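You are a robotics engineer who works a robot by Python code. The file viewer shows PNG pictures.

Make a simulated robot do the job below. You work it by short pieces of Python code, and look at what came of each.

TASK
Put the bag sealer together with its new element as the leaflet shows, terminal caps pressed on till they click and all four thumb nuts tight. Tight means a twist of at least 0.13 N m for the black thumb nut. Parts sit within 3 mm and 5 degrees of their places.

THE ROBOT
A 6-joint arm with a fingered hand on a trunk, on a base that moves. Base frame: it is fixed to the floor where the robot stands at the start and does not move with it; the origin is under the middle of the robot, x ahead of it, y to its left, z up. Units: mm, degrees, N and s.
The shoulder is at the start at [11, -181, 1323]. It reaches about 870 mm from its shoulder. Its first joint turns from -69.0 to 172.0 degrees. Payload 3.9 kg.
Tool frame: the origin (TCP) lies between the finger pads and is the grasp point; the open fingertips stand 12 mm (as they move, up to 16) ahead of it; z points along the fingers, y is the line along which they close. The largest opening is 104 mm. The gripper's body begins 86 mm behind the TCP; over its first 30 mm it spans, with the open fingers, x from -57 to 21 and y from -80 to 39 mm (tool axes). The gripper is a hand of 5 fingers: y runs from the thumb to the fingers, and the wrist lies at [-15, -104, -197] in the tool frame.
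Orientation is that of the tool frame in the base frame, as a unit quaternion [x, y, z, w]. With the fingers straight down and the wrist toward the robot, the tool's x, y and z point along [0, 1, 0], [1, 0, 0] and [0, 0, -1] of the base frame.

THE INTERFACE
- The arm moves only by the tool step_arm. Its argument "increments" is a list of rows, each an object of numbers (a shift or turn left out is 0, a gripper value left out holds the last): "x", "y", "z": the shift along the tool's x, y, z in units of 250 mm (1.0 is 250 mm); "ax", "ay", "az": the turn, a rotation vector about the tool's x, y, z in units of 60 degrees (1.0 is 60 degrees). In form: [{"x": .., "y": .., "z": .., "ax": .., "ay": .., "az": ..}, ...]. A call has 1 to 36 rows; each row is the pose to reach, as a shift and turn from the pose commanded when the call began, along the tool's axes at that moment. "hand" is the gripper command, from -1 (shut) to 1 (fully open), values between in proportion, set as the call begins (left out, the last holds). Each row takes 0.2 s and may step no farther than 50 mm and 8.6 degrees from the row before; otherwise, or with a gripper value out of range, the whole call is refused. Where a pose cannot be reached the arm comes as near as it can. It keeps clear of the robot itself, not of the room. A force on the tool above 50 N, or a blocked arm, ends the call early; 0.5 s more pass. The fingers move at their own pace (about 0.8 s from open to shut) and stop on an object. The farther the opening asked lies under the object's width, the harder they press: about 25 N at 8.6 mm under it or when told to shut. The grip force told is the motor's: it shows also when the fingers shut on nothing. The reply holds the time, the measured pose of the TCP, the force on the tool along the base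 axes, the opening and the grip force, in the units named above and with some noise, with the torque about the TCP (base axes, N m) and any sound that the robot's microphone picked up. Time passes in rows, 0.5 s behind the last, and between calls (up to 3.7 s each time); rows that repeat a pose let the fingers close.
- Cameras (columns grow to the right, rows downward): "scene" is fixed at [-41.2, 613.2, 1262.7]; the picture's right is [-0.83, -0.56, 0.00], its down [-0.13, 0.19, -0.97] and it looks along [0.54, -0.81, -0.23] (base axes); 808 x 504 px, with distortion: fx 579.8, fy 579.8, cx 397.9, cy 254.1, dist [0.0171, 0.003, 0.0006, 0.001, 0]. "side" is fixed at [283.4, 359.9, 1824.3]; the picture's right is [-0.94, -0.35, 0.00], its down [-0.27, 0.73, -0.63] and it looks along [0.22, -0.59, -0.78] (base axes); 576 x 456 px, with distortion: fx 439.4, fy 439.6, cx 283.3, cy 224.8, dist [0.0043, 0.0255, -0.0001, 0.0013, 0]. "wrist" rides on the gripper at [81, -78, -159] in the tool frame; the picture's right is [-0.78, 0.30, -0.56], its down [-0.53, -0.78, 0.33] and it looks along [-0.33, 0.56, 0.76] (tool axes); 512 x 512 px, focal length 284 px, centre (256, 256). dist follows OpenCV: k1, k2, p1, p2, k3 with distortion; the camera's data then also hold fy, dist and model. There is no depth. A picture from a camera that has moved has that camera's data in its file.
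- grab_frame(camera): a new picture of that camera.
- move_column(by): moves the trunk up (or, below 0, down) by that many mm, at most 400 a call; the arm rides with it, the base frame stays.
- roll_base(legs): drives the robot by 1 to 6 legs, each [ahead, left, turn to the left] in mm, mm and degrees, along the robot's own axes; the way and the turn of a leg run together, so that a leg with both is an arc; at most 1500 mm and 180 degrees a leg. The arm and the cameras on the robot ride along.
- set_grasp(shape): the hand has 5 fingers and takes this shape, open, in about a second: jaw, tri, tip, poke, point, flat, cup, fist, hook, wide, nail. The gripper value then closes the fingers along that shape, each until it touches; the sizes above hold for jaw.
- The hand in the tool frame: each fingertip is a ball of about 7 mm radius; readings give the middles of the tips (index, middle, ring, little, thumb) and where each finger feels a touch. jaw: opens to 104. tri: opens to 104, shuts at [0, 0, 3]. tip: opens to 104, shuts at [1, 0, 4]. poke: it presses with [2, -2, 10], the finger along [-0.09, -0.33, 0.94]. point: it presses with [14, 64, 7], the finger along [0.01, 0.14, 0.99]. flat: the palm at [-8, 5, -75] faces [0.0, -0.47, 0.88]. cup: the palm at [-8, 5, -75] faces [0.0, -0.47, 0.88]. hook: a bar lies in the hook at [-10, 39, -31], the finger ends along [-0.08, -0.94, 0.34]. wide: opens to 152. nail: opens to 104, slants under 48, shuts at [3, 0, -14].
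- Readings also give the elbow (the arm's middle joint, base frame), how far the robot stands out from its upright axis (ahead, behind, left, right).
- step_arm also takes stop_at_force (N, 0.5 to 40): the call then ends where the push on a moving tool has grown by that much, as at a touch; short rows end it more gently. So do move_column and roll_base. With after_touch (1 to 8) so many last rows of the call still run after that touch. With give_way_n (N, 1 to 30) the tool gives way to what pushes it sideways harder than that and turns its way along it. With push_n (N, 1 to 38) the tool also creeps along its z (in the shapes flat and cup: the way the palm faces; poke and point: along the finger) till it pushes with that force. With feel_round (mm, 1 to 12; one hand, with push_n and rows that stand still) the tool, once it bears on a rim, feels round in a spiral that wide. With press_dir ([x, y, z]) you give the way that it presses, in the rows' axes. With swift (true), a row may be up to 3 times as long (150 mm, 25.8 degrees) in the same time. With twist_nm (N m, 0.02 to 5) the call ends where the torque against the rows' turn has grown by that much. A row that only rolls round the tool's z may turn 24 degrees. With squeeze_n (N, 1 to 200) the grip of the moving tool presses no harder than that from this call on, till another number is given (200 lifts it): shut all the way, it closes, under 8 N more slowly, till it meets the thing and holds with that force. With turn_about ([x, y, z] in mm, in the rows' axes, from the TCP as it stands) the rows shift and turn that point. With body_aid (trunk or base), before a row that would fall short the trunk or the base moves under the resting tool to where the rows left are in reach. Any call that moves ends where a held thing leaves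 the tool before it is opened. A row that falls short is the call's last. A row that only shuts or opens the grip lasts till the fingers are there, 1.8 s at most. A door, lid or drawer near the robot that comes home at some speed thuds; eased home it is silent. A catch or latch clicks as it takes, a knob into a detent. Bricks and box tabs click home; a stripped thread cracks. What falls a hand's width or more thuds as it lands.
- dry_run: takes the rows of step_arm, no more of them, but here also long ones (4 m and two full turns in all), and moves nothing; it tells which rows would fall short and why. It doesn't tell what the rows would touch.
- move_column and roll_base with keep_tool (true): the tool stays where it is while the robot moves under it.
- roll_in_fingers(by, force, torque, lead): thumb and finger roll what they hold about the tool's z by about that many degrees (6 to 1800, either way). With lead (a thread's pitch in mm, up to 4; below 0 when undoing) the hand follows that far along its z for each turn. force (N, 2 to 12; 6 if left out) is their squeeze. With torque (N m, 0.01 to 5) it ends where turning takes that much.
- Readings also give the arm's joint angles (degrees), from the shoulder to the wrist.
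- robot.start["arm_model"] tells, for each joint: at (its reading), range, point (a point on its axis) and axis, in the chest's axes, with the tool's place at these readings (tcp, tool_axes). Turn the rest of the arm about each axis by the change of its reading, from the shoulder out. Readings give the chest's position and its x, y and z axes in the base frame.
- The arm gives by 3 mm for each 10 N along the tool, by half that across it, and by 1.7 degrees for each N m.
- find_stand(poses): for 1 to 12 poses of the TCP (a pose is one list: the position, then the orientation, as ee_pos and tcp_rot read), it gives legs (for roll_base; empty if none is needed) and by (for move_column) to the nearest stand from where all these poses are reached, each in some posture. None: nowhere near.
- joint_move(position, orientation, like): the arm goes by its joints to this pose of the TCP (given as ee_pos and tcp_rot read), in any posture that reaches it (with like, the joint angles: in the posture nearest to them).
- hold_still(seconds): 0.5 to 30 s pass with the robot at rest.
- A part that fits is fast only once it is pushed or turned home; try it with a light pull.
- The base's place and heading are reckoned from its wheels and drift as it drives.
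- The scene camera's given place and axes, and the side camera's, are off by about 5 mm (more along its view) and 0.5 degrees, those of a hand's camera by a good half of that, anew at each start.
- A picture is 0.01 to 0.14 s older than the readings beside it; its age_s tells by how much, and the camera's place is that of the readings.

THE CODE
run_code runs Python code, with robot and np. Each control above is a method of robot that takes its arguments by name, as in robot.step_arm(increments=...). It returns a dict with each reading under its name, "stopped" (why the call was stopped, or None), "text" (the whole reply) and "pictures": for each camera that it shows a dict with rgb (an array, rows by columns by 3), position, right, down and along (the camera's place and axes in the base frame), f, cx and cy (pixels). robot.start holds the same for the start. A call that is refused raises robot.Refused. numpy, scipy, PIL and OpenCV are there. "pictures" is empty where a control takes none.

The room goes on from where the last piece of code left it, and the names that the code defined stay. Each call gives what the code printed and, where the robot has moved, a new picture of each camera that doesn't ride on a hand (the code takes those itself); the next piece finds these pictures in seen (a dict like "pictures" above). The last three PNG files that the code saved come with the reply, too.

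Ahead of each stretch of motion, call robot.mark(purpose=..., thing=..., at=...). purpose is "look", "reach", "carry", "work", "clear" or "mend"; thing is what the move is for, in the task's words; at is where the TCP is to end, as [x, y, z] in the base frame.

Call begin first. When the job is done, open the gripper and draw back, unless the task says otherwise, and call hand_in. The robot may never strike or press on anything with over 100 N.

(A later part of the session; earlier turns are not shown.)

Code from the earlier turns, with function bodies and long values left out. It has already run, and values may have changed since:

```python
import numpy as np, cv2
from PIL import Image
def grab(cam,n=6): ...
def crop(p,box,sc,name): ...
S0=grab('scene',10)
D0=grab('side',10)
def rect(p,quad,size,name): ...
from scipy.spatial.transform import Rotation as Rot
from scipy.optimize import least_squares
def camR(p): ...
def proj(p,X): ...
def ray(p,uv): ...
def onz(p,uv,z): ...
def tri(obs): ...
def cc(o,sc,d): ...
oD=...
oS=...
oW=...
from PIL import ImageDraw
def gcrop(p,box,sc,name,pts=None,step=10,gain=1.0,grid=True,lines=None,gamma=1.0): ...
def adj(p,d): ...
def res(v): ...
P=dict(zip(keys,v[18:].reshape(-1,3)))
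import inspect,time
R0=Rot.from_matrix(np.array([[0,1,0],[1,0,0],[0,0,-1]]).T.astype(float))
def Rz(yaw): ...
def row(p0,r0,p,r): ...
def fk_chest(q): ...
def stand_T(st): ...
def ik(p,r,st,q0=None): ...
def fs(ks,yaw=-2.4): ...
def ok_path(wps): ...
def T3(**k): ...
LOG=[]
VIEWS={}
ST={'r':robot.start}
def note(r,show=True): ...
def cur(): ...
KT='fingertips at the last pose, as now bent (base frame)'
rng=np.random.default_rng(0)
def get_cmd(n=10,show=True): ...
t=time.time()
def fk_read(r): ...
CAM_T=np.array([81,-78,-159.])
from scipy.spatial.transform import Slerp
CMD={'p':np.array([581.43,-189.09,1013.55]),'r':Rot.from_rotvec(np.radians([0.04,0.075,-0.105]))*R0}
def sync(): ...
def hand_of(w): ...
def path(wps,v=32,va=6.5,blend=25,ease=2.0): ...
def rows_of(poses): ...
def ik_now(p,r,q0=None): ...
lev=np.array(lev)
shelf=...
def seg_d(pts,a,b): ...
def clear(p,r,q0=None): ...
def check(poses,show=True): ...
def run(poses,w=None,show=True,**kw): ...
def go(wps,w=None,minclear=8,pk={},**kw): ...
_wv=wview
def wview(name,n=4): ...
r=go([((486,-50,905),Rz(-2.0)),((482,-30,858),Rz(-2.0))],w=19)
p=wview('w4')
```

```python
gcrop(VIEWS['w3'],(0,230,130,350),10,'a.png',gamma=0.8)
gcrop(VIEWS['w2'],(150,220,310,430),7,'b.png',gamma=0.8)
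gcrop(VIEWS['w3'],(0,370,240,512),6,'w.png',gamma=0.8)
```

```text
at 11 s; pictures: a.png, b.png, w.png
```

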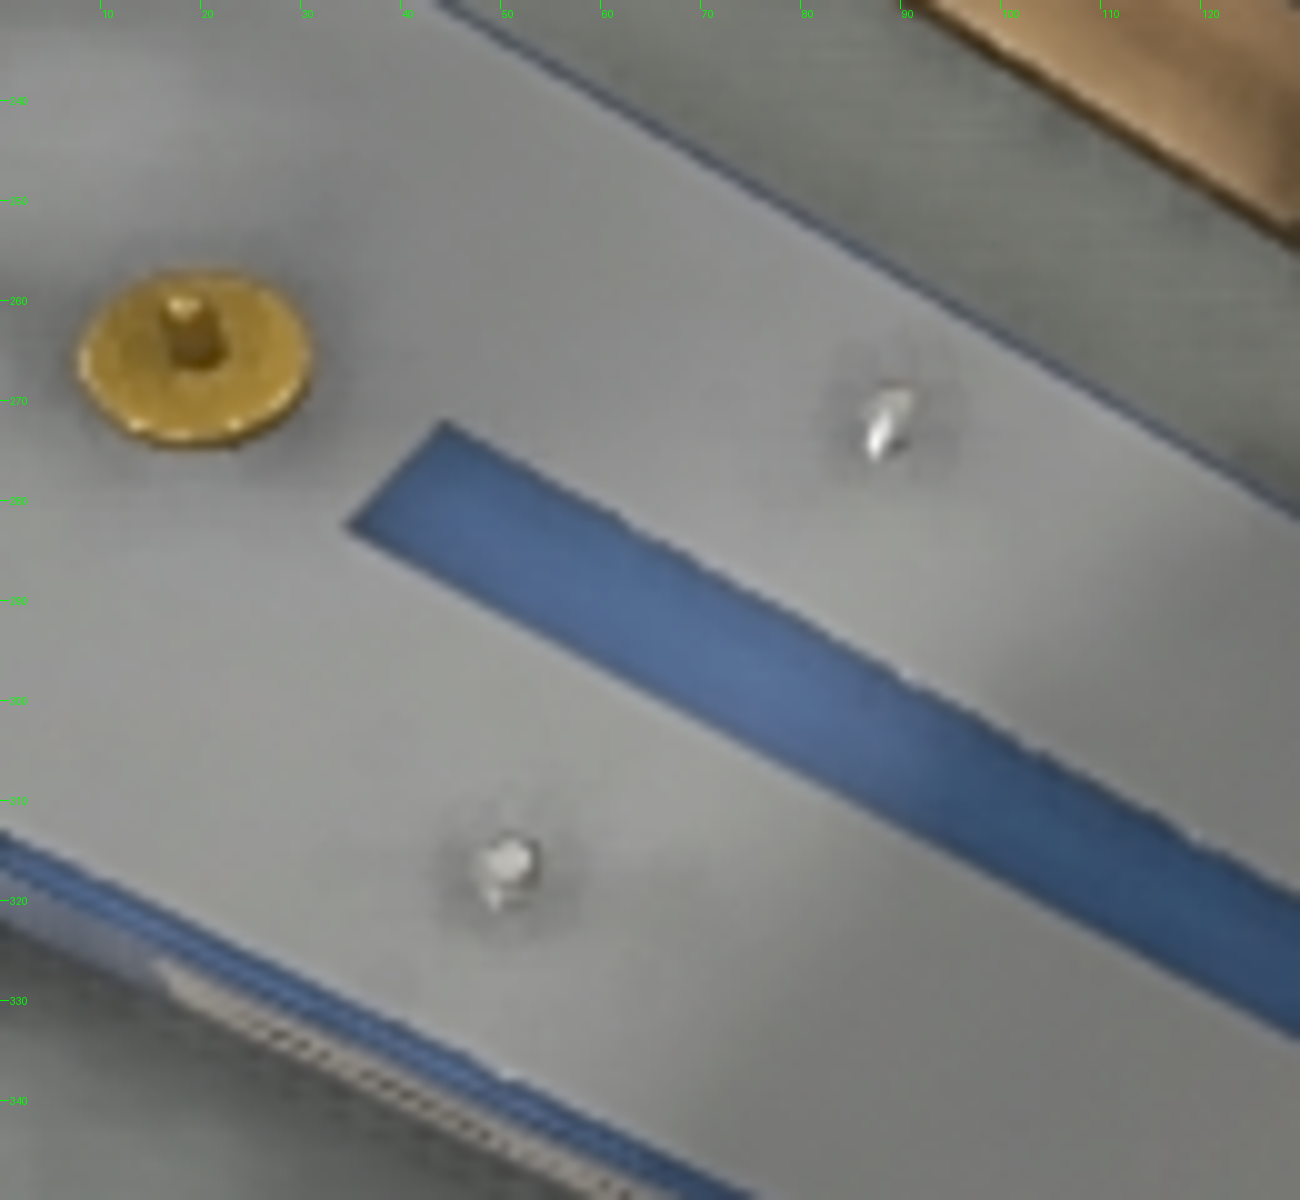

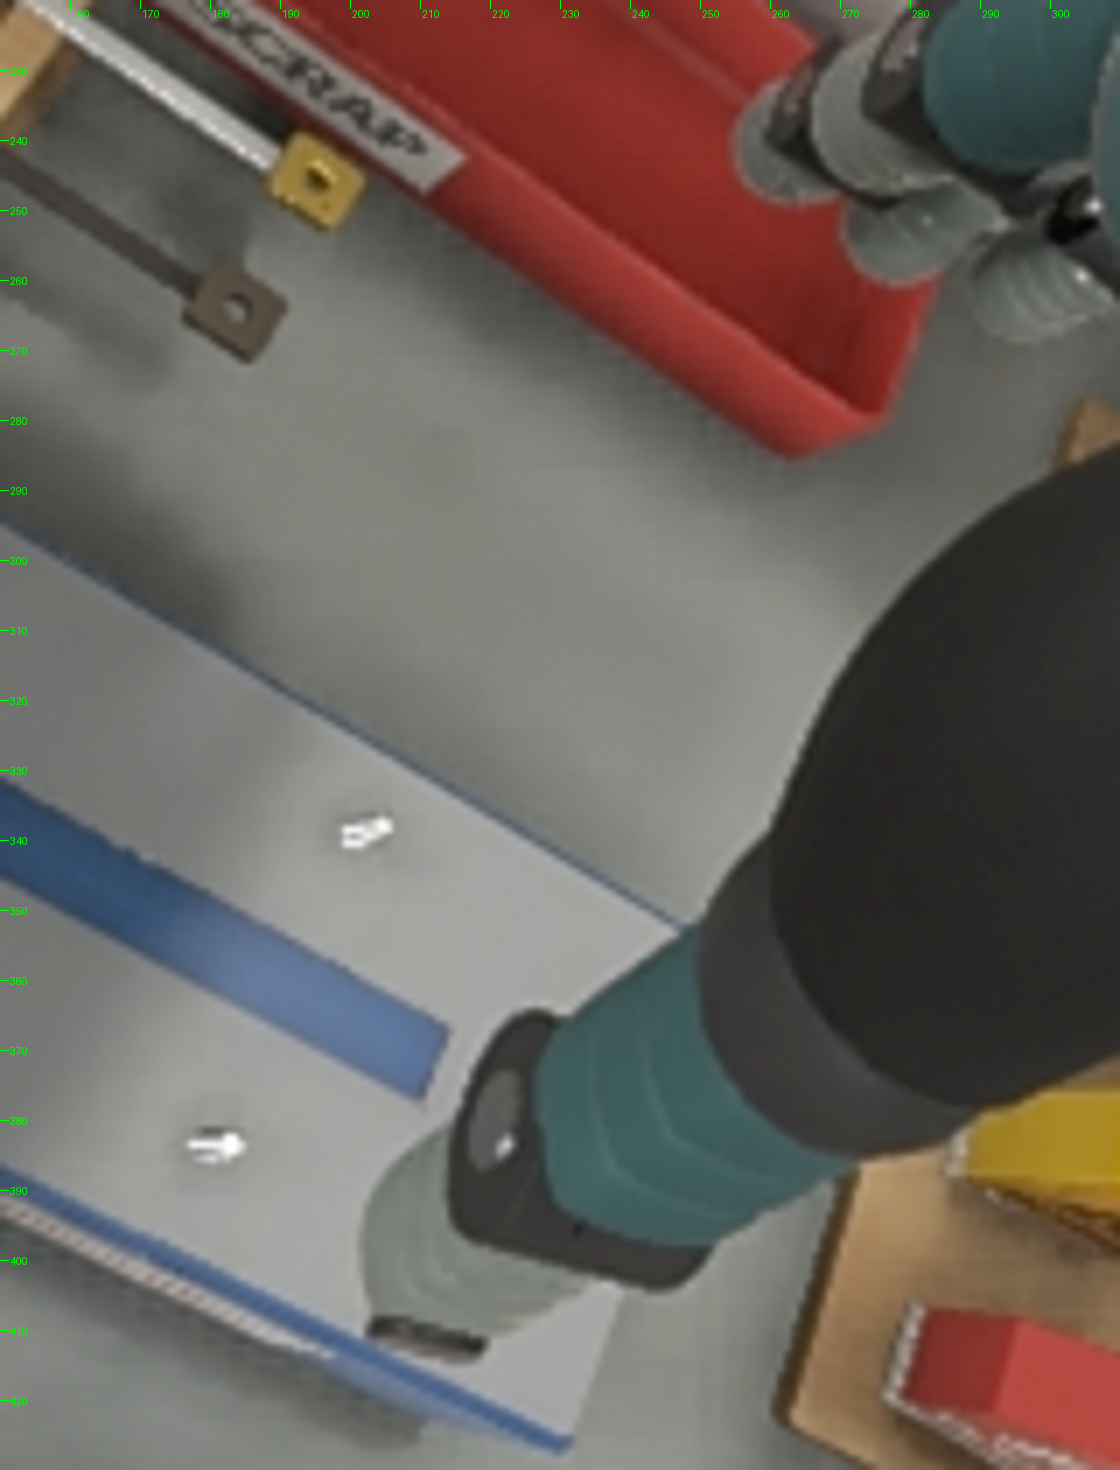

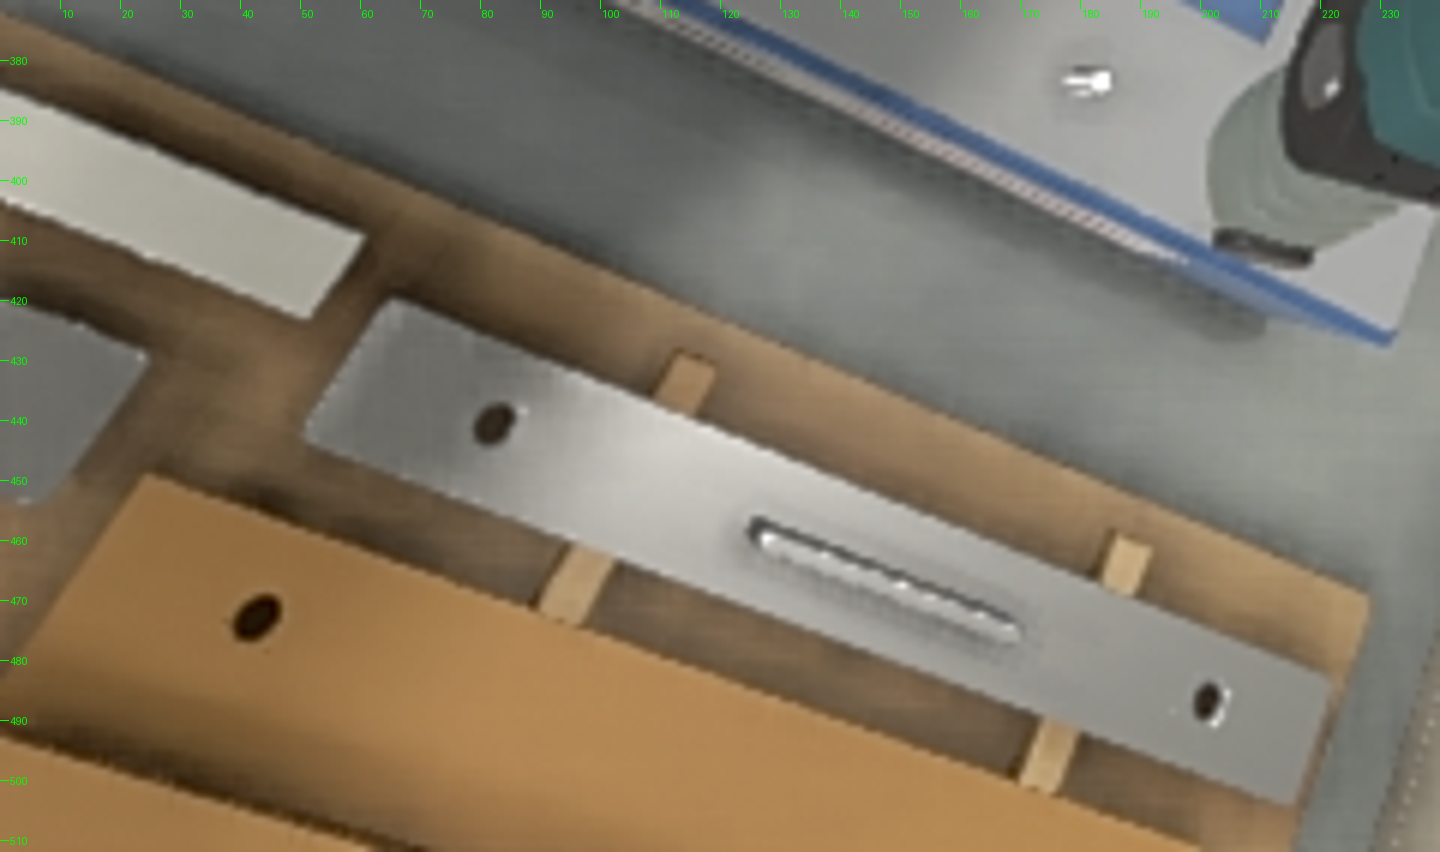

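```python
for k in ('w2','w3','w4'):
    v=VIEWS[k];p,r=v['cmd']; print(r.inv().apply(v['position']-p),np.degrees((r.inv()*Rot.from_matrix(camR(v))).as_rotvec()))
CAM_R=Rot.concatenate([Rot.from_quat(v['read']['tcp_rot']).inv()*Rot.from_matrix(camR(v)) for v in VIEWS.values()]).mean()
print(CAM_R.as_matrix().T)
VIEWS['w0']['cmd']=(np.array([582.3,-185.1,1113.9]),Rot.from_rotvec(np.radians([0.1,0.1,0]))*R0)
def wcam(tp,tr,m):
    R=(tr*CAM_R*Rot.from_rotvec(np.radians(m[3:6]))).as_matrix()
    return dict(position=tp+tr.apply(CAM_T+m[:3]),right=R[:,0],down=R[:,1],along=R[:,2],f=284.3,cx=256.,cy=256.)
OBS={'D':dict(oD),'S':dict(oS),'w0':dict(oW)}
for o in OBS.values():
    for k in ('sFB','sFF','sNB','sNF','plFB','plFF'): o.pop(k,None)
OBS['w3']={**cc((0,230),10,dict(tA=(196,352),tAtop=(183,305),slNB=(443,418),slNF=(343,524),sNF=(512,861),sNB=(895,397))),
 **cc((150,220),7,dict(eF=(317,179),oF=(236,310),slFB=(451,1029),slFF=(421,1104),sFB=(381,826),sFF=(232,1145))),
 **cc((0,370),6,dict(stFB=(367,236),stFF=(309,321),b1N=(495,424),b1F=(1209,702),cNB=(257,618))),'eN':np.array([42,300])/2.5}
OBS['w4']={**cc((40,220),8,dict(stNB=(578,214),stNF=(491,320),b2N=(556,660),k2=(221,1061))),
 **cc((200,200),7,dict(tA=(585,112),tAtop=(652,67),eF=(1207,62),stFB=(806,1167),stFF=(792,1249),b2F=(484,1301))),
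 **cc((40,370),5,dict(b1N=(1469,144),cNB=(1377,297),cNF=(1312,674),n1=(1104,386),n2=(768,476),n3=(470,377),n4=(215,275),k1=(996,557))),
 'eN':np.array([571,185])/2.5,'oN':np.array([541,218])/2.5,'padBot':np.array([968,203])/2.5,'cheek':np.array([697,405])/2.5}
OBS['S'].update(cc((170,140),5,dict(tAtop=(662,1107),sNB=(710,1066),sNF=(822,1103),sFB=(967,947),sFF=(1074,977))))
TIPOBS=[((9.4,16.9,4.5),(242.2,282.5)),((-9.6,16.0,4.4),(261.5,295.5)),((6,58.4,3.4),(263,241)),((-11.7,58.9,3.9),(278.3,252.6)),((-28.3,58.9,.3),(296.5,261))]
MOUNT=np.zeros(6); DV={}; CAMS={}; FIX={'D':D0,'S':S0}
def cam_of(name,m,d):
    if name in FIX: return adj(FIX[name],d)
    p,r=VIEWS[name]['cmd']; return wcam(p+d[:3],Rot.from_rotvec(np.radians(d[3:]))*r,m)
def BA(extra=None,show=True):
    global MOUNT
    names=list(OBS); keys=sorted({k for o in OBS.values() for k in o if sum(k in q for q in OBS.values())>1})
    for k in keys:
        if k not in P: P[k]=tri([(cam_of(n,MOUNT,DV.get(n,np.zeros(6))),OBS[n][k]) for n in names if k in OBS[n]])[0]
    idx={n:[i for i,k in enumerate(keys) if k in OBS[n]] for n in names}; uv={n:np.array([OBS[n][keys[i]] for i in idx[n]]) for n in names}
    tp=np.array([t[0] for t in TIPOBS]);tu=np.array([t[1] for t in TIPOBS]); nn=len(names)
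    def f(v,det=False):
        m=v[:6];X=v[6+6*nn:].reshape(-1,3); r=[m[:3]/2.5,m[3:]/.3]; dd={}
        e=proj(wcam(np.zeros(3),Rot.identity(),m),tp)-tu; r.append(e.ravel()/0.6); dd['tips']=e
        for j,n in enumerate(names):
            d=v[6+6*j:12+6*j]
            sp,sr=(6,.5) if n in FIX else (3,.25) if n=='w0' else (0.7,.12)
            r+= [d[:3]/sp,d[3:]/sr]
            e=proj(cam_of(n,m,d),X[idx[n]])-uv[n]; r.append(e.ravel()/0.3); dd[n]={keys[i]:e[a].round(1).tolist() for a,i in enumerate(idx[n]) if np.abs(e[a]).max()>0.6}
        if extra: r.append(np.array(extra(dict(zip(keys,X)))))
        return dd if det else np.concatenate(r)
    v0=np.r_[MOUNT,np.concatenate([DV.get(n,np.zeros(6)) for n in names]),np.array([P[k] for k in keys]).ravel()]
    s=least_squares(f,v0,loss='soft_l1',x_scale='jac',max_nfev=40); v=s.x; MOUNT=v[:6]
    for j,n in enumerate(names): DV[n]=v[6+6*j:12+6*j]; CAMS[n]=cam_of(n,MOUNT,DV[n])
    P.update(zip(keys,v[6+6*nn:].reshape(-1,3)))
    if show:
        print('mount',MOUNT); dd=f(v,True); print('tips',dd['tips'].round(1).tolist())
        for n in names: print(n,DV[n],dd[n])
    return keys
keys=BA()
for k in keys: print(k,P[k])
```

```text
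[  78.76  -76.48 -159.8 ] [-38.44  38.39 143.81]
[  79.86  -76.18 -157.59] [-38.29  38.38 143.64]
[  81.18  -76.38 -158.5 ] [-38.38  38.63 143.61]
[[-0.78  0.3  -0.56]
 [-0.53 -0.78  0.33]
 [-0.33  0.56  0.76]]
mount [-0.81 -1.18 -4.2  -0.08  0.02 -0.32]
tips [[-0.4, -0.7], [0.2, 0.3], [-0.2, -0.2], [0.7, -0.1], [-0.0, 0.9]]
D [ 0.12 -2.52 -1.8   0.43  0.41 -0.15] {'cheek': [0.0, 0.6], 'oN': [-0.7, 0.3], 'padBot': [-0.1, 0.6]}
S [-5.33  2.48 -4.59  0.38  0.1  -0.25] {}
w0 [-0.13 -2.34 -0.84 -0.1   0.02 -0.02] {}
w3 [-0.35 -0.51 -0.3  -0.07  0.03 -0.01] {'slNB': [0.2, 0.7], 'stFF': [0.1, -1.1]}
w4 [ 0.44  0.76  0.48  0.08 -0.01  0.07] {'stFF': [-0.1, 0.6]}
b1F [ 458.74 -307.83  815.26]
b1N [ 464.99 -167.84  814.02]
b2F [451.49 -93.25 813.21]
b2N [457.63  47.13 812.91]
bodyNB [618.26  34.12 849.68]
bodyNF [536.84  35.03 849.05]
bodyNFb [534.96  37.11 799.43]
cFB [ 428.59 -291.19  814.24]
cFF [ 377.11 -289.85  813.2 ]
cNB [ 434.84 -151.46  812.86]
cNF [ 382.86 -149.04  812.85]
cheek [555.84   8.59 911.75]
eF [ 701.46 -167.8   842.11]
eN [711.92  68.56 841.09]
gripT [ 563.03   84.93 1200.73]
k1 [386.36 -83.37 818.92]
k2 [421.14  52.15 818.16]
levTop [ 567.44   53.6  1196.36]
n1 [408.84 -93.85 819.97]
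n2 [387.92 -46.53 819.77]
n3 [388.95  -5.85 819.75]
n4 [391.12  25.15 818.78]
oF [ 669.08 -166.28  842.36]
oN [680.18  70.14 840.76]
padBot [570.52  -3.63 978.92]
padTop [ 571.93   23.3  1165.47]
sFB [ 591.43 -223.35  865.46]
sFF [ 540.01 -221.6   865.02]
sNB [598.55 -83.79 863.45]
sNF [546.23 -82.14 863.02]
shN [ 707.23  -26.37 1106.96]
slFB [ 570.67 -253.37  854.  ]
slFF [ 559.13 -254.66  850.43]
slNB [579.21 -53.39 853.95]
slNF [567.41 -52.57 854.05]
stFB [ 482.61 -135.35  817.68]
stFF [ 471.29 -134.33  818.58]
stNB [490.64  65.09 818.45]
stNF [478.81  65.89 818.87]
tA [574.1  -34.91 858.2 ]
tAtop [574.06 -34.8  871.34]
tB [ 564.14 -270.56  858.68]
at 11 s; pictures: none, as the robot has not moved
```

```python
def ortho(cam,rgb,z,c,half,sc=6,yaw=0,name=None,marks=None,gamma=0.8,step=10):
    """top view: image right = base -y, image up = base +x (turned by yaw); c centre, half=(half width along y, half height along x)"""
    W,H=int(2*half[0]*sc),int(2*half[1]*sc); a=np.radians(yaw); ex=np.array([np.cos(a),np.sin(a)]); ey=np.array([-np.sin(a),np.cos(a)])
    J,I=np.meshgrid(np.arange(W)+.5,np.arange(H)+.5); v=half[0]-J/sc; u=half[1]-I/sc
    X=np.stack([c[0]+u*ex[0]+v*ey[0],c[1]+u*ex[1]+v*ey[1],np.full_like(u,z)],-1).reshape(-1,3)
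    uv=(proj(cam,X)-0.5).reshape(H,W,2).astype(np.float32)
    o=cv2.remap(rgb,uv[...,0],uv[...,1],cv2.INTER_CUBIC)
    im=Image.fromarray(np.clip(255*(o/255.)**gamma,0,255).astype(np.uint8)); d=ImageDraw.Draw(im)
    for t in range(-int(half[0]//step)*step,int(half[0])+1,step):
        x=(half[0]-t)*sc; d.line([(x,0),(x,8)],fill=(0,255,0)); d.text((x+2,8),str(t),fill=(0,255,0))
    for t in range(-int(half[1]//step)*step,int(half[1])+1,step):
        y=(half[1]-t)*sc; d.line([(0,y),(8,y)],fill=(0,255,0)); d.text((10,y-5),str(t),fill=(0,255,0))
    for q in (marks or []):
        q=np.array(q[:2])-np.array(c[:2]); x=(half[0]-q@ey)*sc;y=(half[1]-q@ex)*sc
        d.line([(x-5,y),(x+5,y)],fill=(255,0,255)); d.line([(x,y-5),(x,y+5)],fill=(255,0,255))
    if name: im.save(name)
    return im
def stack(ims,name,vert=True):
    W=max(i.width for i in ims) if vert else sum(i.width+4 for i in ims); H=sum(i.height+4 for i in ims) if vert else max(i.height for i in ims)
    o=Image.new('RGB',(W,H)); t=0
    for i in ims:
        o.paste(i,(0,t) if vert else (t,0)); t+=(i.height if vert else i.width)+4
    o.save(name)
ortho(CAMS['w4'],VIEWS['w4']['rgb'],813,(440,-50),(140,75),5.5,0,'w.png')
S4=grab('scene',6); D4=grab('side',6)
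tp,tr=CMD['p'],CMD['r']; tips=tp+tr.apply(ST['r']['fingertips'])
gcrop(S4,(300,340,400,440),12,'a.png',pts=proj(CAMS['S'],tips),gamma=0.75)
tp0,tr0=VIEWS['w0']['cmd']; tips0=tp0+DV['w0'][:3]+tr0.apply(robot.start['fingertips'])
gcrop(S0,(310,170,400,220),12,'b.png',pts=proj(CAMS['S'],tips0),gamma=0.9)
print(proj(CAMS['S'],tips),proj(CAMS['S'],tips0))
```

```text
[[332.48 386.34]
 [341.01 382.08]
 [357.96 346.86]
 [362.88 341.24]
 [353.46 389.71]] [[326.72 203.44]
 [332.83 202.6 ]
 [338.56 199.68]
 [344.03 189.16]
 [381.43 208.1 ]]
at 11 s; pictures: w.png, a.png, b.png
```

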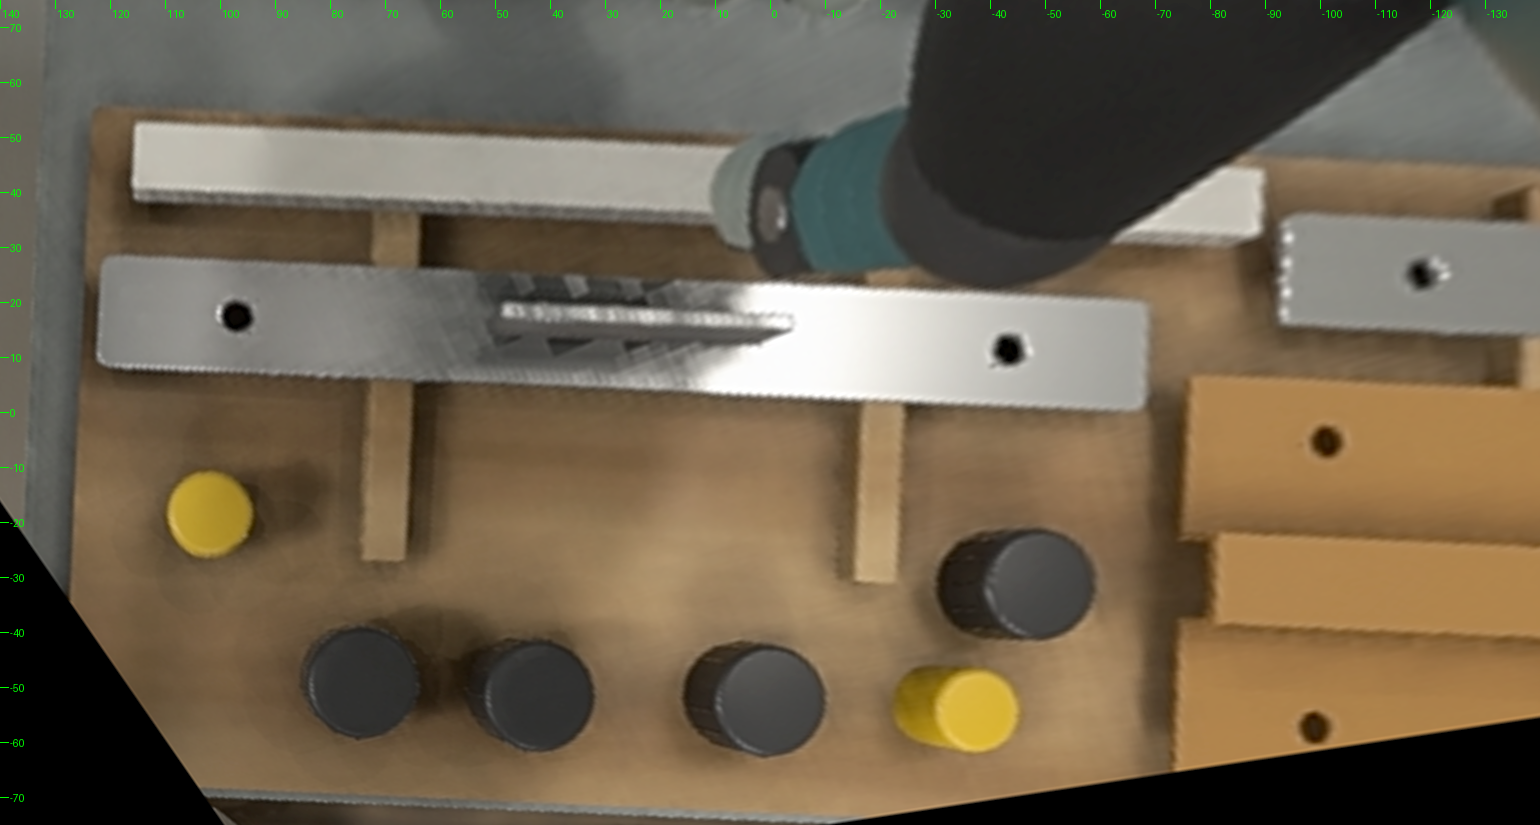

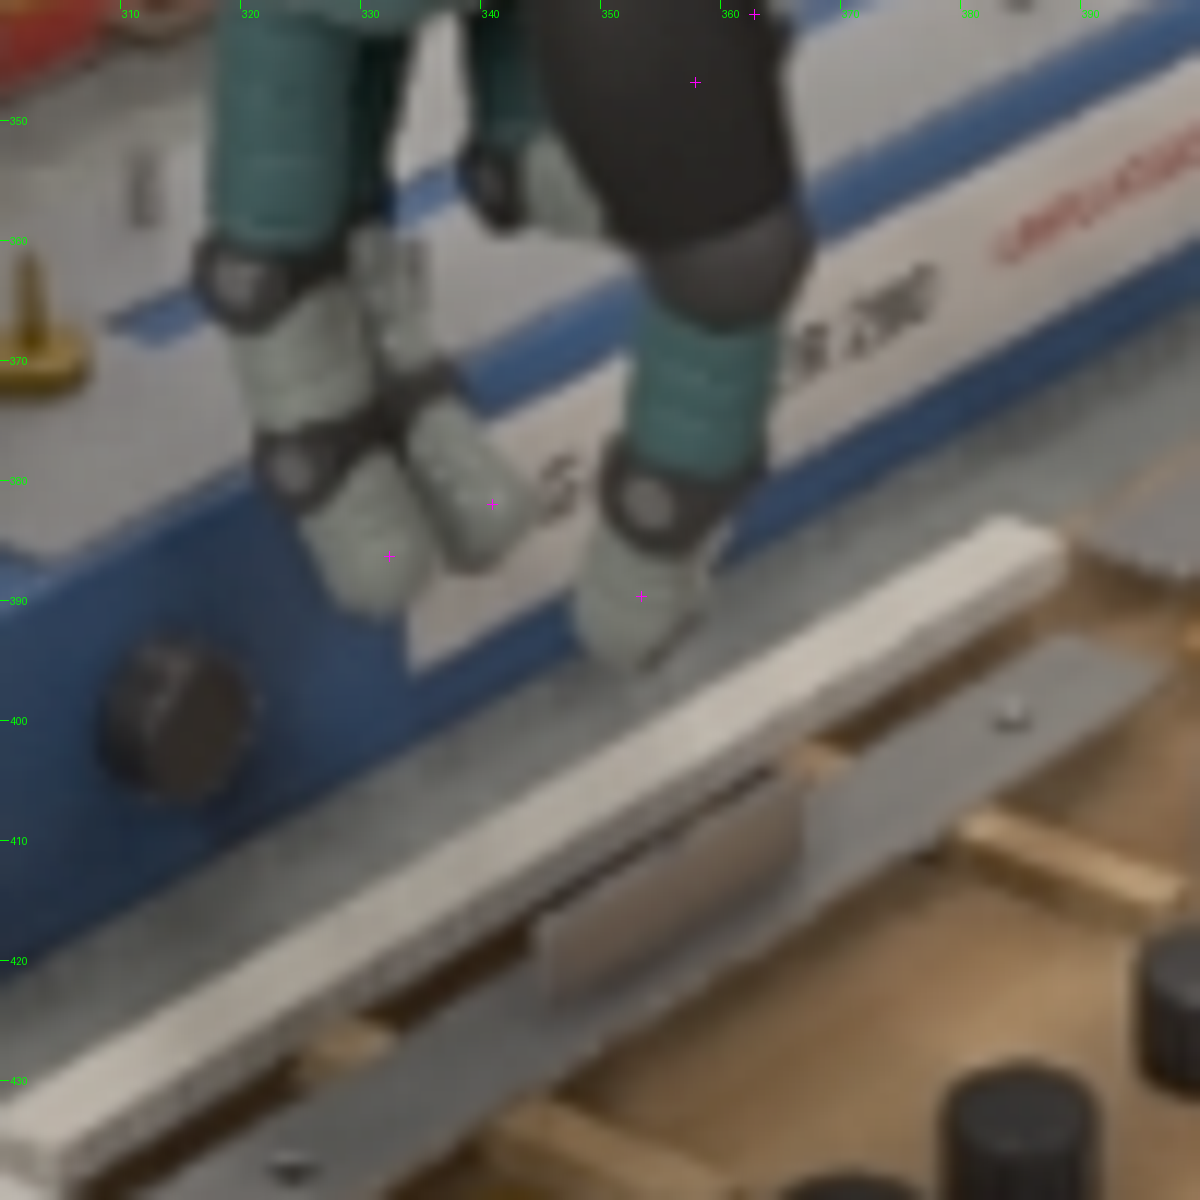

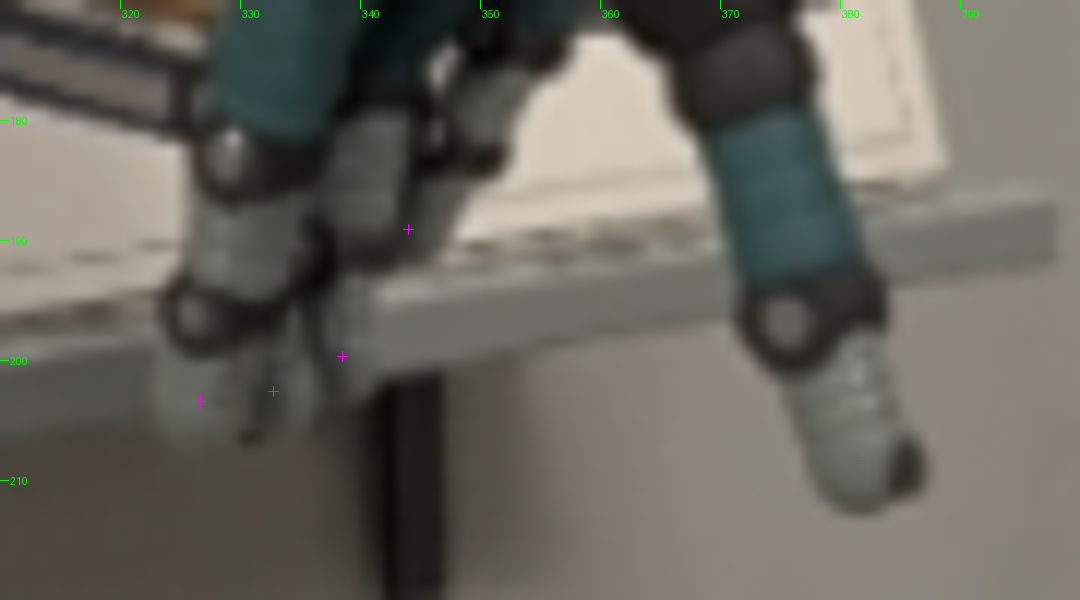

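```python
def tipw(view,t):
    p,r=VIEWS[view]['cmd']; d=DV[view]; return p+d[:3]+(Rot.from_rotvec(np.radians(d[3:]))*r).apply(t)
FIXTIP=[('S','w4',(9.4,16.9,4.5),(331.3,387.2)),('S','w4',(-9.6,16,4.4),(339.5,383.3)),('S','w4',(-.1,-17.6,3.9),(352.3,391.2)),('S','w0',(-.4,-58.6,2.7),(381.6,208.6))]
for k in ('slFF',):
    pass
def cons(X):
    r=[]
    def lev(ks,s=0.25):
        z=np.array([X[k][2] for k in ks if k in X]); r.extend((z-z.mean())/s)
    def dist(a,b,d,s=0.25):
        if a in X and b in X: r.append((np.linalg.norm(X[a]-X[b])-d)/s)
    lev(['b1F','b1N','b2F','b2N']);lev(['cFB','cFF','cNB','cNF']);lev(['tA','tB']);lev(['slFB','slFF','slNB','slNF']);lev(['sFB','sFF','sNB','sNF']);lev(['eF','eN','oF','oN']);lev(['n1','n2','n3','n4']);lev(['k1','k2']);lev(['stFB','stFF','stNB','stNF']);lev(['tAtop','tBtop'])
    for a,b in (('b1F','b1N'),('b2F','b2N'),('cFB','cNB'),('cFF','cNF'),('sFB','sNB'),('sFF','sNF')): dist(a,b,140)
    dist('tA','tB',236);dist('eN','eF',236)
    for a,b in (('tA','tAtop'),('tB','tBtop')):
        if a in X and b in X: r.extend((X[a]-X[b])[:2]/0.1)
    return r
def BA(extra=cons,show=True):
    global MOUNT
    names=list(OBS); keys=sorted({k for o in OBS.values() for k in o if sum(k in q for q in OBS.values())>1})
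    for k in keys:
        if k not in P: P[k]=tri([(cam_of(n,MOUNT,DV.get(n,np.zeros(6))),OBS[n][k]) for n in names if k in OBS[n]])[0]
    idx={n:[i for i,k in enumerate(keys) if k in OBS[n]] for n in names}; uv={n:np.array([OBS[n][keys[i]] for i in idx[n]]) for n in names}
    tp=np.array([t[0] for t in TIPOBS]);tu=np.array([t[1] for t in TIPOBS]); nn=len(names)
    def f(v,det=False):
        m=v[:6];X=v[6+6*nn:].reshape(-1,3); r=[m[:3]/2.5,m[3:]/.3]; dd={};cs={};ds={}
        e=proj(wcam(np.zeros(3),Rot.identity(),m),tp)-tu; r.append(e.ravel()/0.6); dd['tips']=e
        for j,n in enumerate(names):
            d=v[6+6*j:12+6*j]; ds[n]=d
            sp,sr=(6,.5) if n in FIX else (3,.25) if n=='w0' else (0.7,.15)
            r+= [d[:3]/sp,d[3:]/sr]; cs[n]=cam_of(n,m,d)
            e=proj(cs[n],X[idx[n]])-uv[n]; r.append(e.ravel()/0.3); dd[n]={keys[i]:e[a].round(1).tolist() for a,i in enumerate(idx[n]) if np.abs(e[a]).max()>0.7}
        ee=[]
        for c,w,t,u in FIXTIP:
            p,R=VIEWS[w]['cmd'];d=ds[w]; e=proj(cs[c],p+d[:3]+(Rot.from_rotvec(np.radians(d[3:]))*R).apply(t))[0]-u; r.append(e/0.6); ee.append(e)
        dd['fixtip']=np.array(ee)
        if extra: r.append(np.array(extra(dict(zip(keys,X)))))
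        return dd if det else np.concatenate(r)
    v0=np.r_[MOUNT,np.concatenate([DV.get(n,np.zeros(6)) for n in names]),np.array([P[k] for k in keys]).ravel()]
    s=least_squares(f,v0,loss='soft_l1',x_scale='jac',max_nfev=25); v=s.x; MOUNT=v[:6]
    for j,n in enumerate(names): DV[n]=v[6+6*j:12+6*j]; CAMS[n]=cam_of(n,MOUNT,DV[n])
    P.update(zip(keys,v[6+6*nn:].reshape(-1,3)))
    if show:
        print('mount',MOUNT); dd=f(v,True); print('tips',dd['tips'].round(1).tolist(),dd['fixtip'].round(1).tolist())
        for n in names: print(n,DV[n],dd[n])
    return keys
t=time.time();keys=BA();print(time.time()-t)
for k in keys: print(k,P[k])
c=np.mean([P[k] for k in('stFB','stFF','stNB','stNF')],0); d=P['stNB']+P['stNF']-P['stFB']-P['stFF']; yaw=-np.degrees(np.arctan2(d[0],d[1])); print(c,yaw)
a=ortho(CAMS['w4'],VIEWS['w4']['rgb'],c[2],c,(110,16),7,yaw)
sc_=(P['tA']+P['tB'])/2; d=P['tA']-P['tB']; sy=-np.degrees(np.arctan2(d[0],d[1])); print(sc_,sy)
b=ortho(CAMS['w3'],VIEWS['w3']['rgb'],P['slNB'][2],sc_,(110,32),7,sy)
stack([a,b],'w.png')
```

```text
mount [-0.34 -2.33 -6.19 -0.08 -0.08 -0.27]
tips [[-0.3, -0.9], [0.1, -0.1], [-0.3, 0.0], [0.5, -0.0], [-0.4, 0.8]] [[0.3, -0.2], [0.7, -0.6], [0.3, -0.8], [-0.3, 0.5]]
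D [-0.4  -4.29 -0.92  0.32  0.4  -0.12] {}
S [-4.3   0.56  0.5   0.14  0.12 -0.23] {}
w0 [-0.44 -2.42 -1.31 -0.1  -0.04 -0.  ] {}
w3 [-0.41 -0.39 -0.61 -0.08  0.03 -0.  ] {'slNB': [0.3, 0.8], 'stFF': [0.1, -1.1]}
w4 [0.55 0.67 0.82 0.12 0.01 0.08] {'stFF': [-0.1, 0.7]}
9.371279239654541
b1F [ 457.3  -306.59  816.24]
b1N [ 463.66 -166.67  816.13]
b2F [450.18 -91.93 816.02]
b2N [456.26  47.98 816.08]
bodyNB [616.59  34.87 852.28]
bodyNF [535.31  35.86 851.86]
bodyNFb [533.46  38.02 802.28]
cFB [ 427.24 -289.95  815.47]
cFF [ 375.72 -287.62  815.41]
cNB [ 433.57 -150.09  815.36]
cNF [ 381.73 -147.71  815.36]
cheek [554.31   9.31 914.26]
eF [ 699.83 -166.56  843.88]
eN [709.93  69.28 843.82]
gripT [ 561.41   85.01 1202.85]
k1 [385.24 -82.35 821.36]
k2 [419.92  52.96 821.32]
levTop [ 565.85   53.75 1198.36]
n1 [407.68 -92.81 822.36]
n2 [386.8  -45.53 822.37]
n3 [387.82  -4.95 822.4 ]
n4 [390.02  26.11 822.24]
oF [ 667.54 -165.18  843.86]
oN [678.06  70.84 843.76]
padBot [569.    -3.04 981.18]
padTop [ 570.34   23.57 1167.45]
sFB [ 590.29 -222.58  866.02]
sFF [ 538.71 -220.81  865.99]
sNB [596.87 -82.72 865.91]
sNF [544.66 -81.01 865.86]
shN [ 705.45  -26.1  1108.61]
slFB [ 569.05 -251.83  856.13]
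slFF [ 556.94 -251.55  856.17]
slNB [577.62 -52.38 856.22]
slNF [565.87 -51.52 856.24]
stFB [ 481.19 -133.85  820.64]
stFF [ 469.9  -133.08  820.92]
stNB [489.4   65.85 821.01]
stNF [477.71  66.66 821.01]
tA [572.52 -33.86 860.46]
tAtop [572.51 -33.86 873.78]
tB [ 562.59 -269.53  860.31]
[479.55 -33.6  820.9 ] -2.297275421166366
[ 567.55 -151.69  860.39] -2.4115566578436987
at 11 s; pictures: w.png
```

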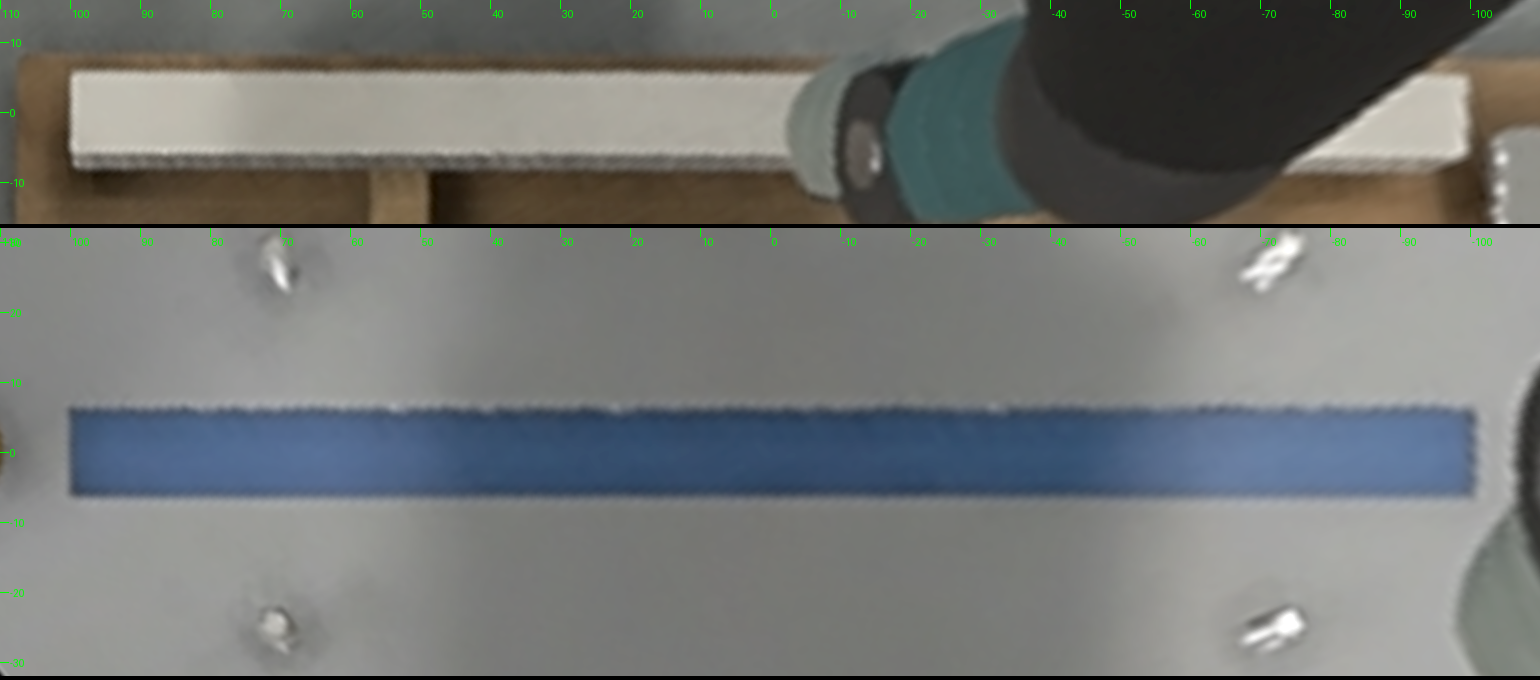

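```python
def line(p1,r1=None,step=4.0):
    p1=np.array(p1,float); r1=CMD['r'] if r1 is None else r1
    n=max(1,int(np.ceil(np.linalg.norm(p1-CMD['p'])/step))); sl=Slerp([0,1],Rot.concatenate([CMD['r'],r1]))
    return [(CMD['p']+(p1-CMD['p'])*(i+1)/n,sl((i+1)/n)) for i in range(n)]
Rs=Rz(-2.35)
ps=path([((478.9,-54.3,842),Rs),((478.9,-54.3,833),Rs)],v=12,blend=8,ease=1)
ps+=[(np.array([478.9,-54.3,z]),Rs) for z in (831,829,827.5,826,824.5)]
check(ps)
r=run(ps,stop_at_force=2); print(r['fingertips'])
p=wview('w5'); S5=grab('scene',6)
gcrop(p,(180,240,340,400),7,'w.png')
gcrop(S5,(310,360,400,440),12,'a.png',pts=proj(CAMS['S'],CMD['p']+CMD['r'].apply(r['fingertips'])),gamma=0.75)
```

```text
10 rows {'lever': ('kn', 43), 'shelf': ('kn', 231)} q [ 10.   6.   0. 112.   4. -82.   4.] elbow [ 94. -13. 897.] every row is in reach
t 14.1 pos [480.0, -54.0, 827.9] F [-0.7, -0.4, 1.7] T [0.01, 0.0, 0.0] w 18.5 g 0.0 stop stopped in row 10: the force on the tool changed by as much as was asked; the commanded pose now lies on the row's line, as far along as the tool got
    touch: [-, -, -, -, [3.4, -20.8, 11.5]]
    joints allow a turn about the tool's z of: [20.0, -100.0]
    stopped in row 10: the force on the tool changed by as much as was asked; the commanded pose now lies on the row's line, as far along as the tool got
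cmd [478.78 -54.25 826.71] rot err [ 0.06  0.   -2.34] rms 0.45155987707789036
[[9.4, 16.9, 4.5], [-9.6, 16.0, 4.4], [-24.6, -7.1, -55.5], [-35.8, -7.9, -61.4], [-0.1, -17.6, 3.9]]
at 14 s; pictures: scene, side, w.png, a.png
```

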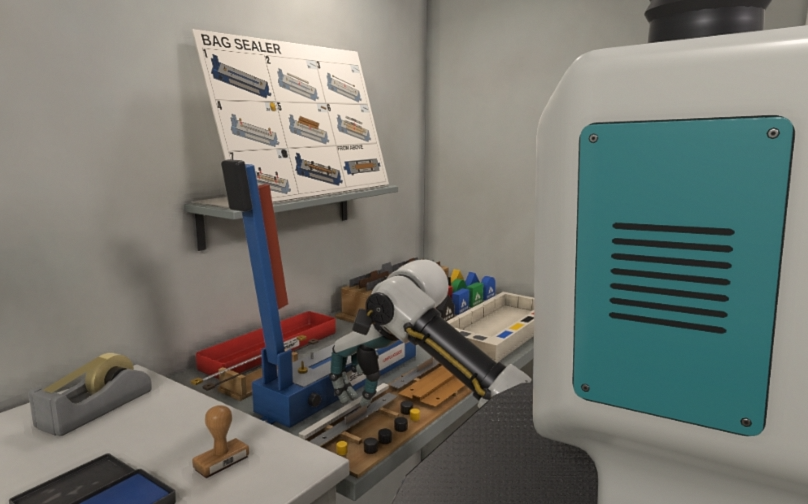

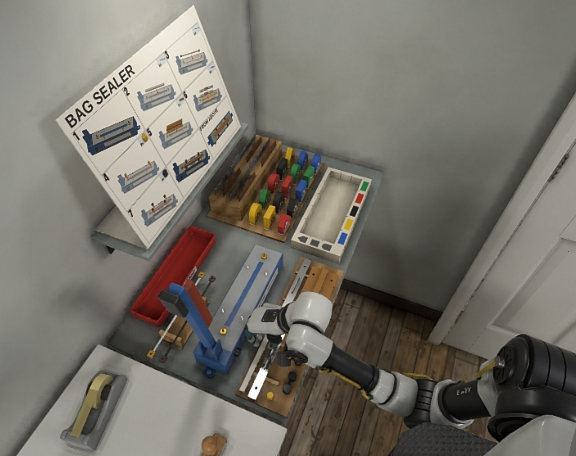

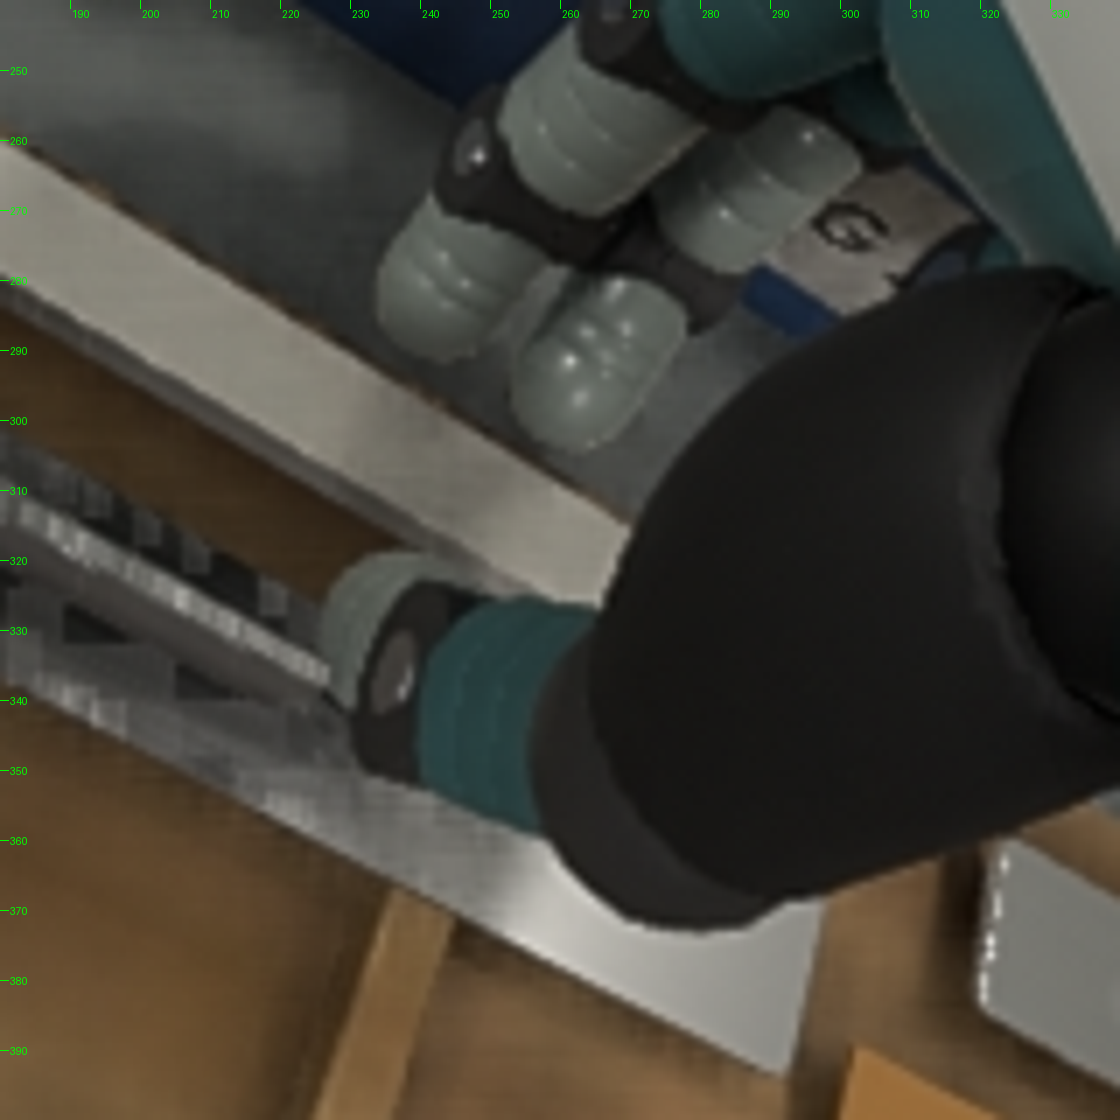

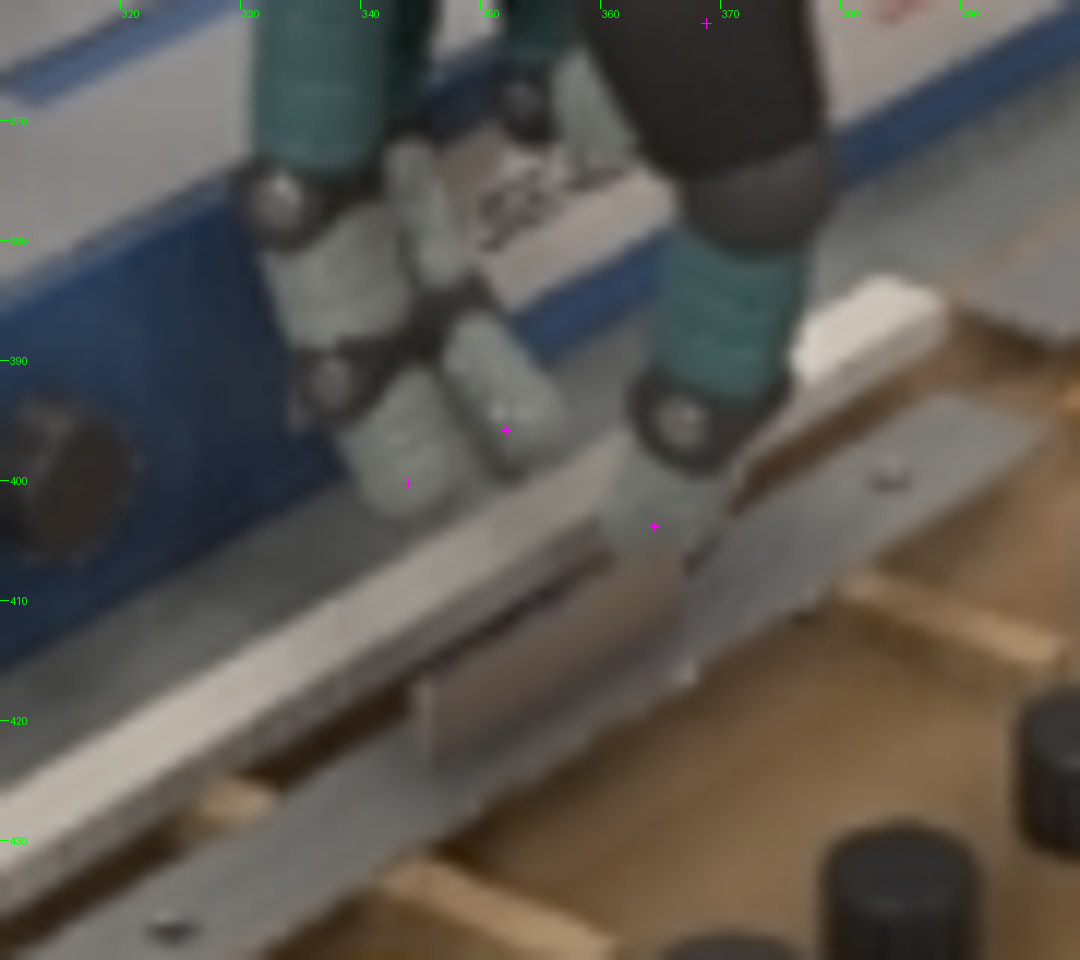

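```python
def hold(n=1): return [(CMD['p'].copy(),CMD['r'])]*n
robot.mark(purpose='reach',thing='insulating strip',at=[479,-54,827])
r=run(hold(1),w=0,squeeze_n=10); print(r['fingertips'])
p=wview('w6'); S6=grab('scene',6)
gcrop(p,(180,240,340,400),7,'w.png')
gcrop(S6,(310,360,400,440),12,'a.png',pts=proj(CAMS['S'],CMD['p']+CMD['r'].apply(r['fingertips'])),gamma=0.75)
```

```text
t 15.2 pos [478.1, -53.0, 828.9] F [0.4, 0.1, 4.7] T [0.02, -0.02, 0.02] w 1.8 g 5.1 stop None
    mean force: [0.13, 0.08, 2.73]
    touch: [[7.9, 4.2, 8.9], [-7.8, 3.9, 10.4], -, -, [-1.6, -7.4, 9.6]]
    joints allow a turn about the tool's z of: [20.0, -100.0]
[[7.7, 5.1, 3.4], [-9.2, 6.5, 2.5], [-24.8, -7.3, -57.2], [-37.1, -7.7, -62.9], [1.1, -6.8, 2.6]]
at 15 s; pictures: scene, side, w.png, a.png
```

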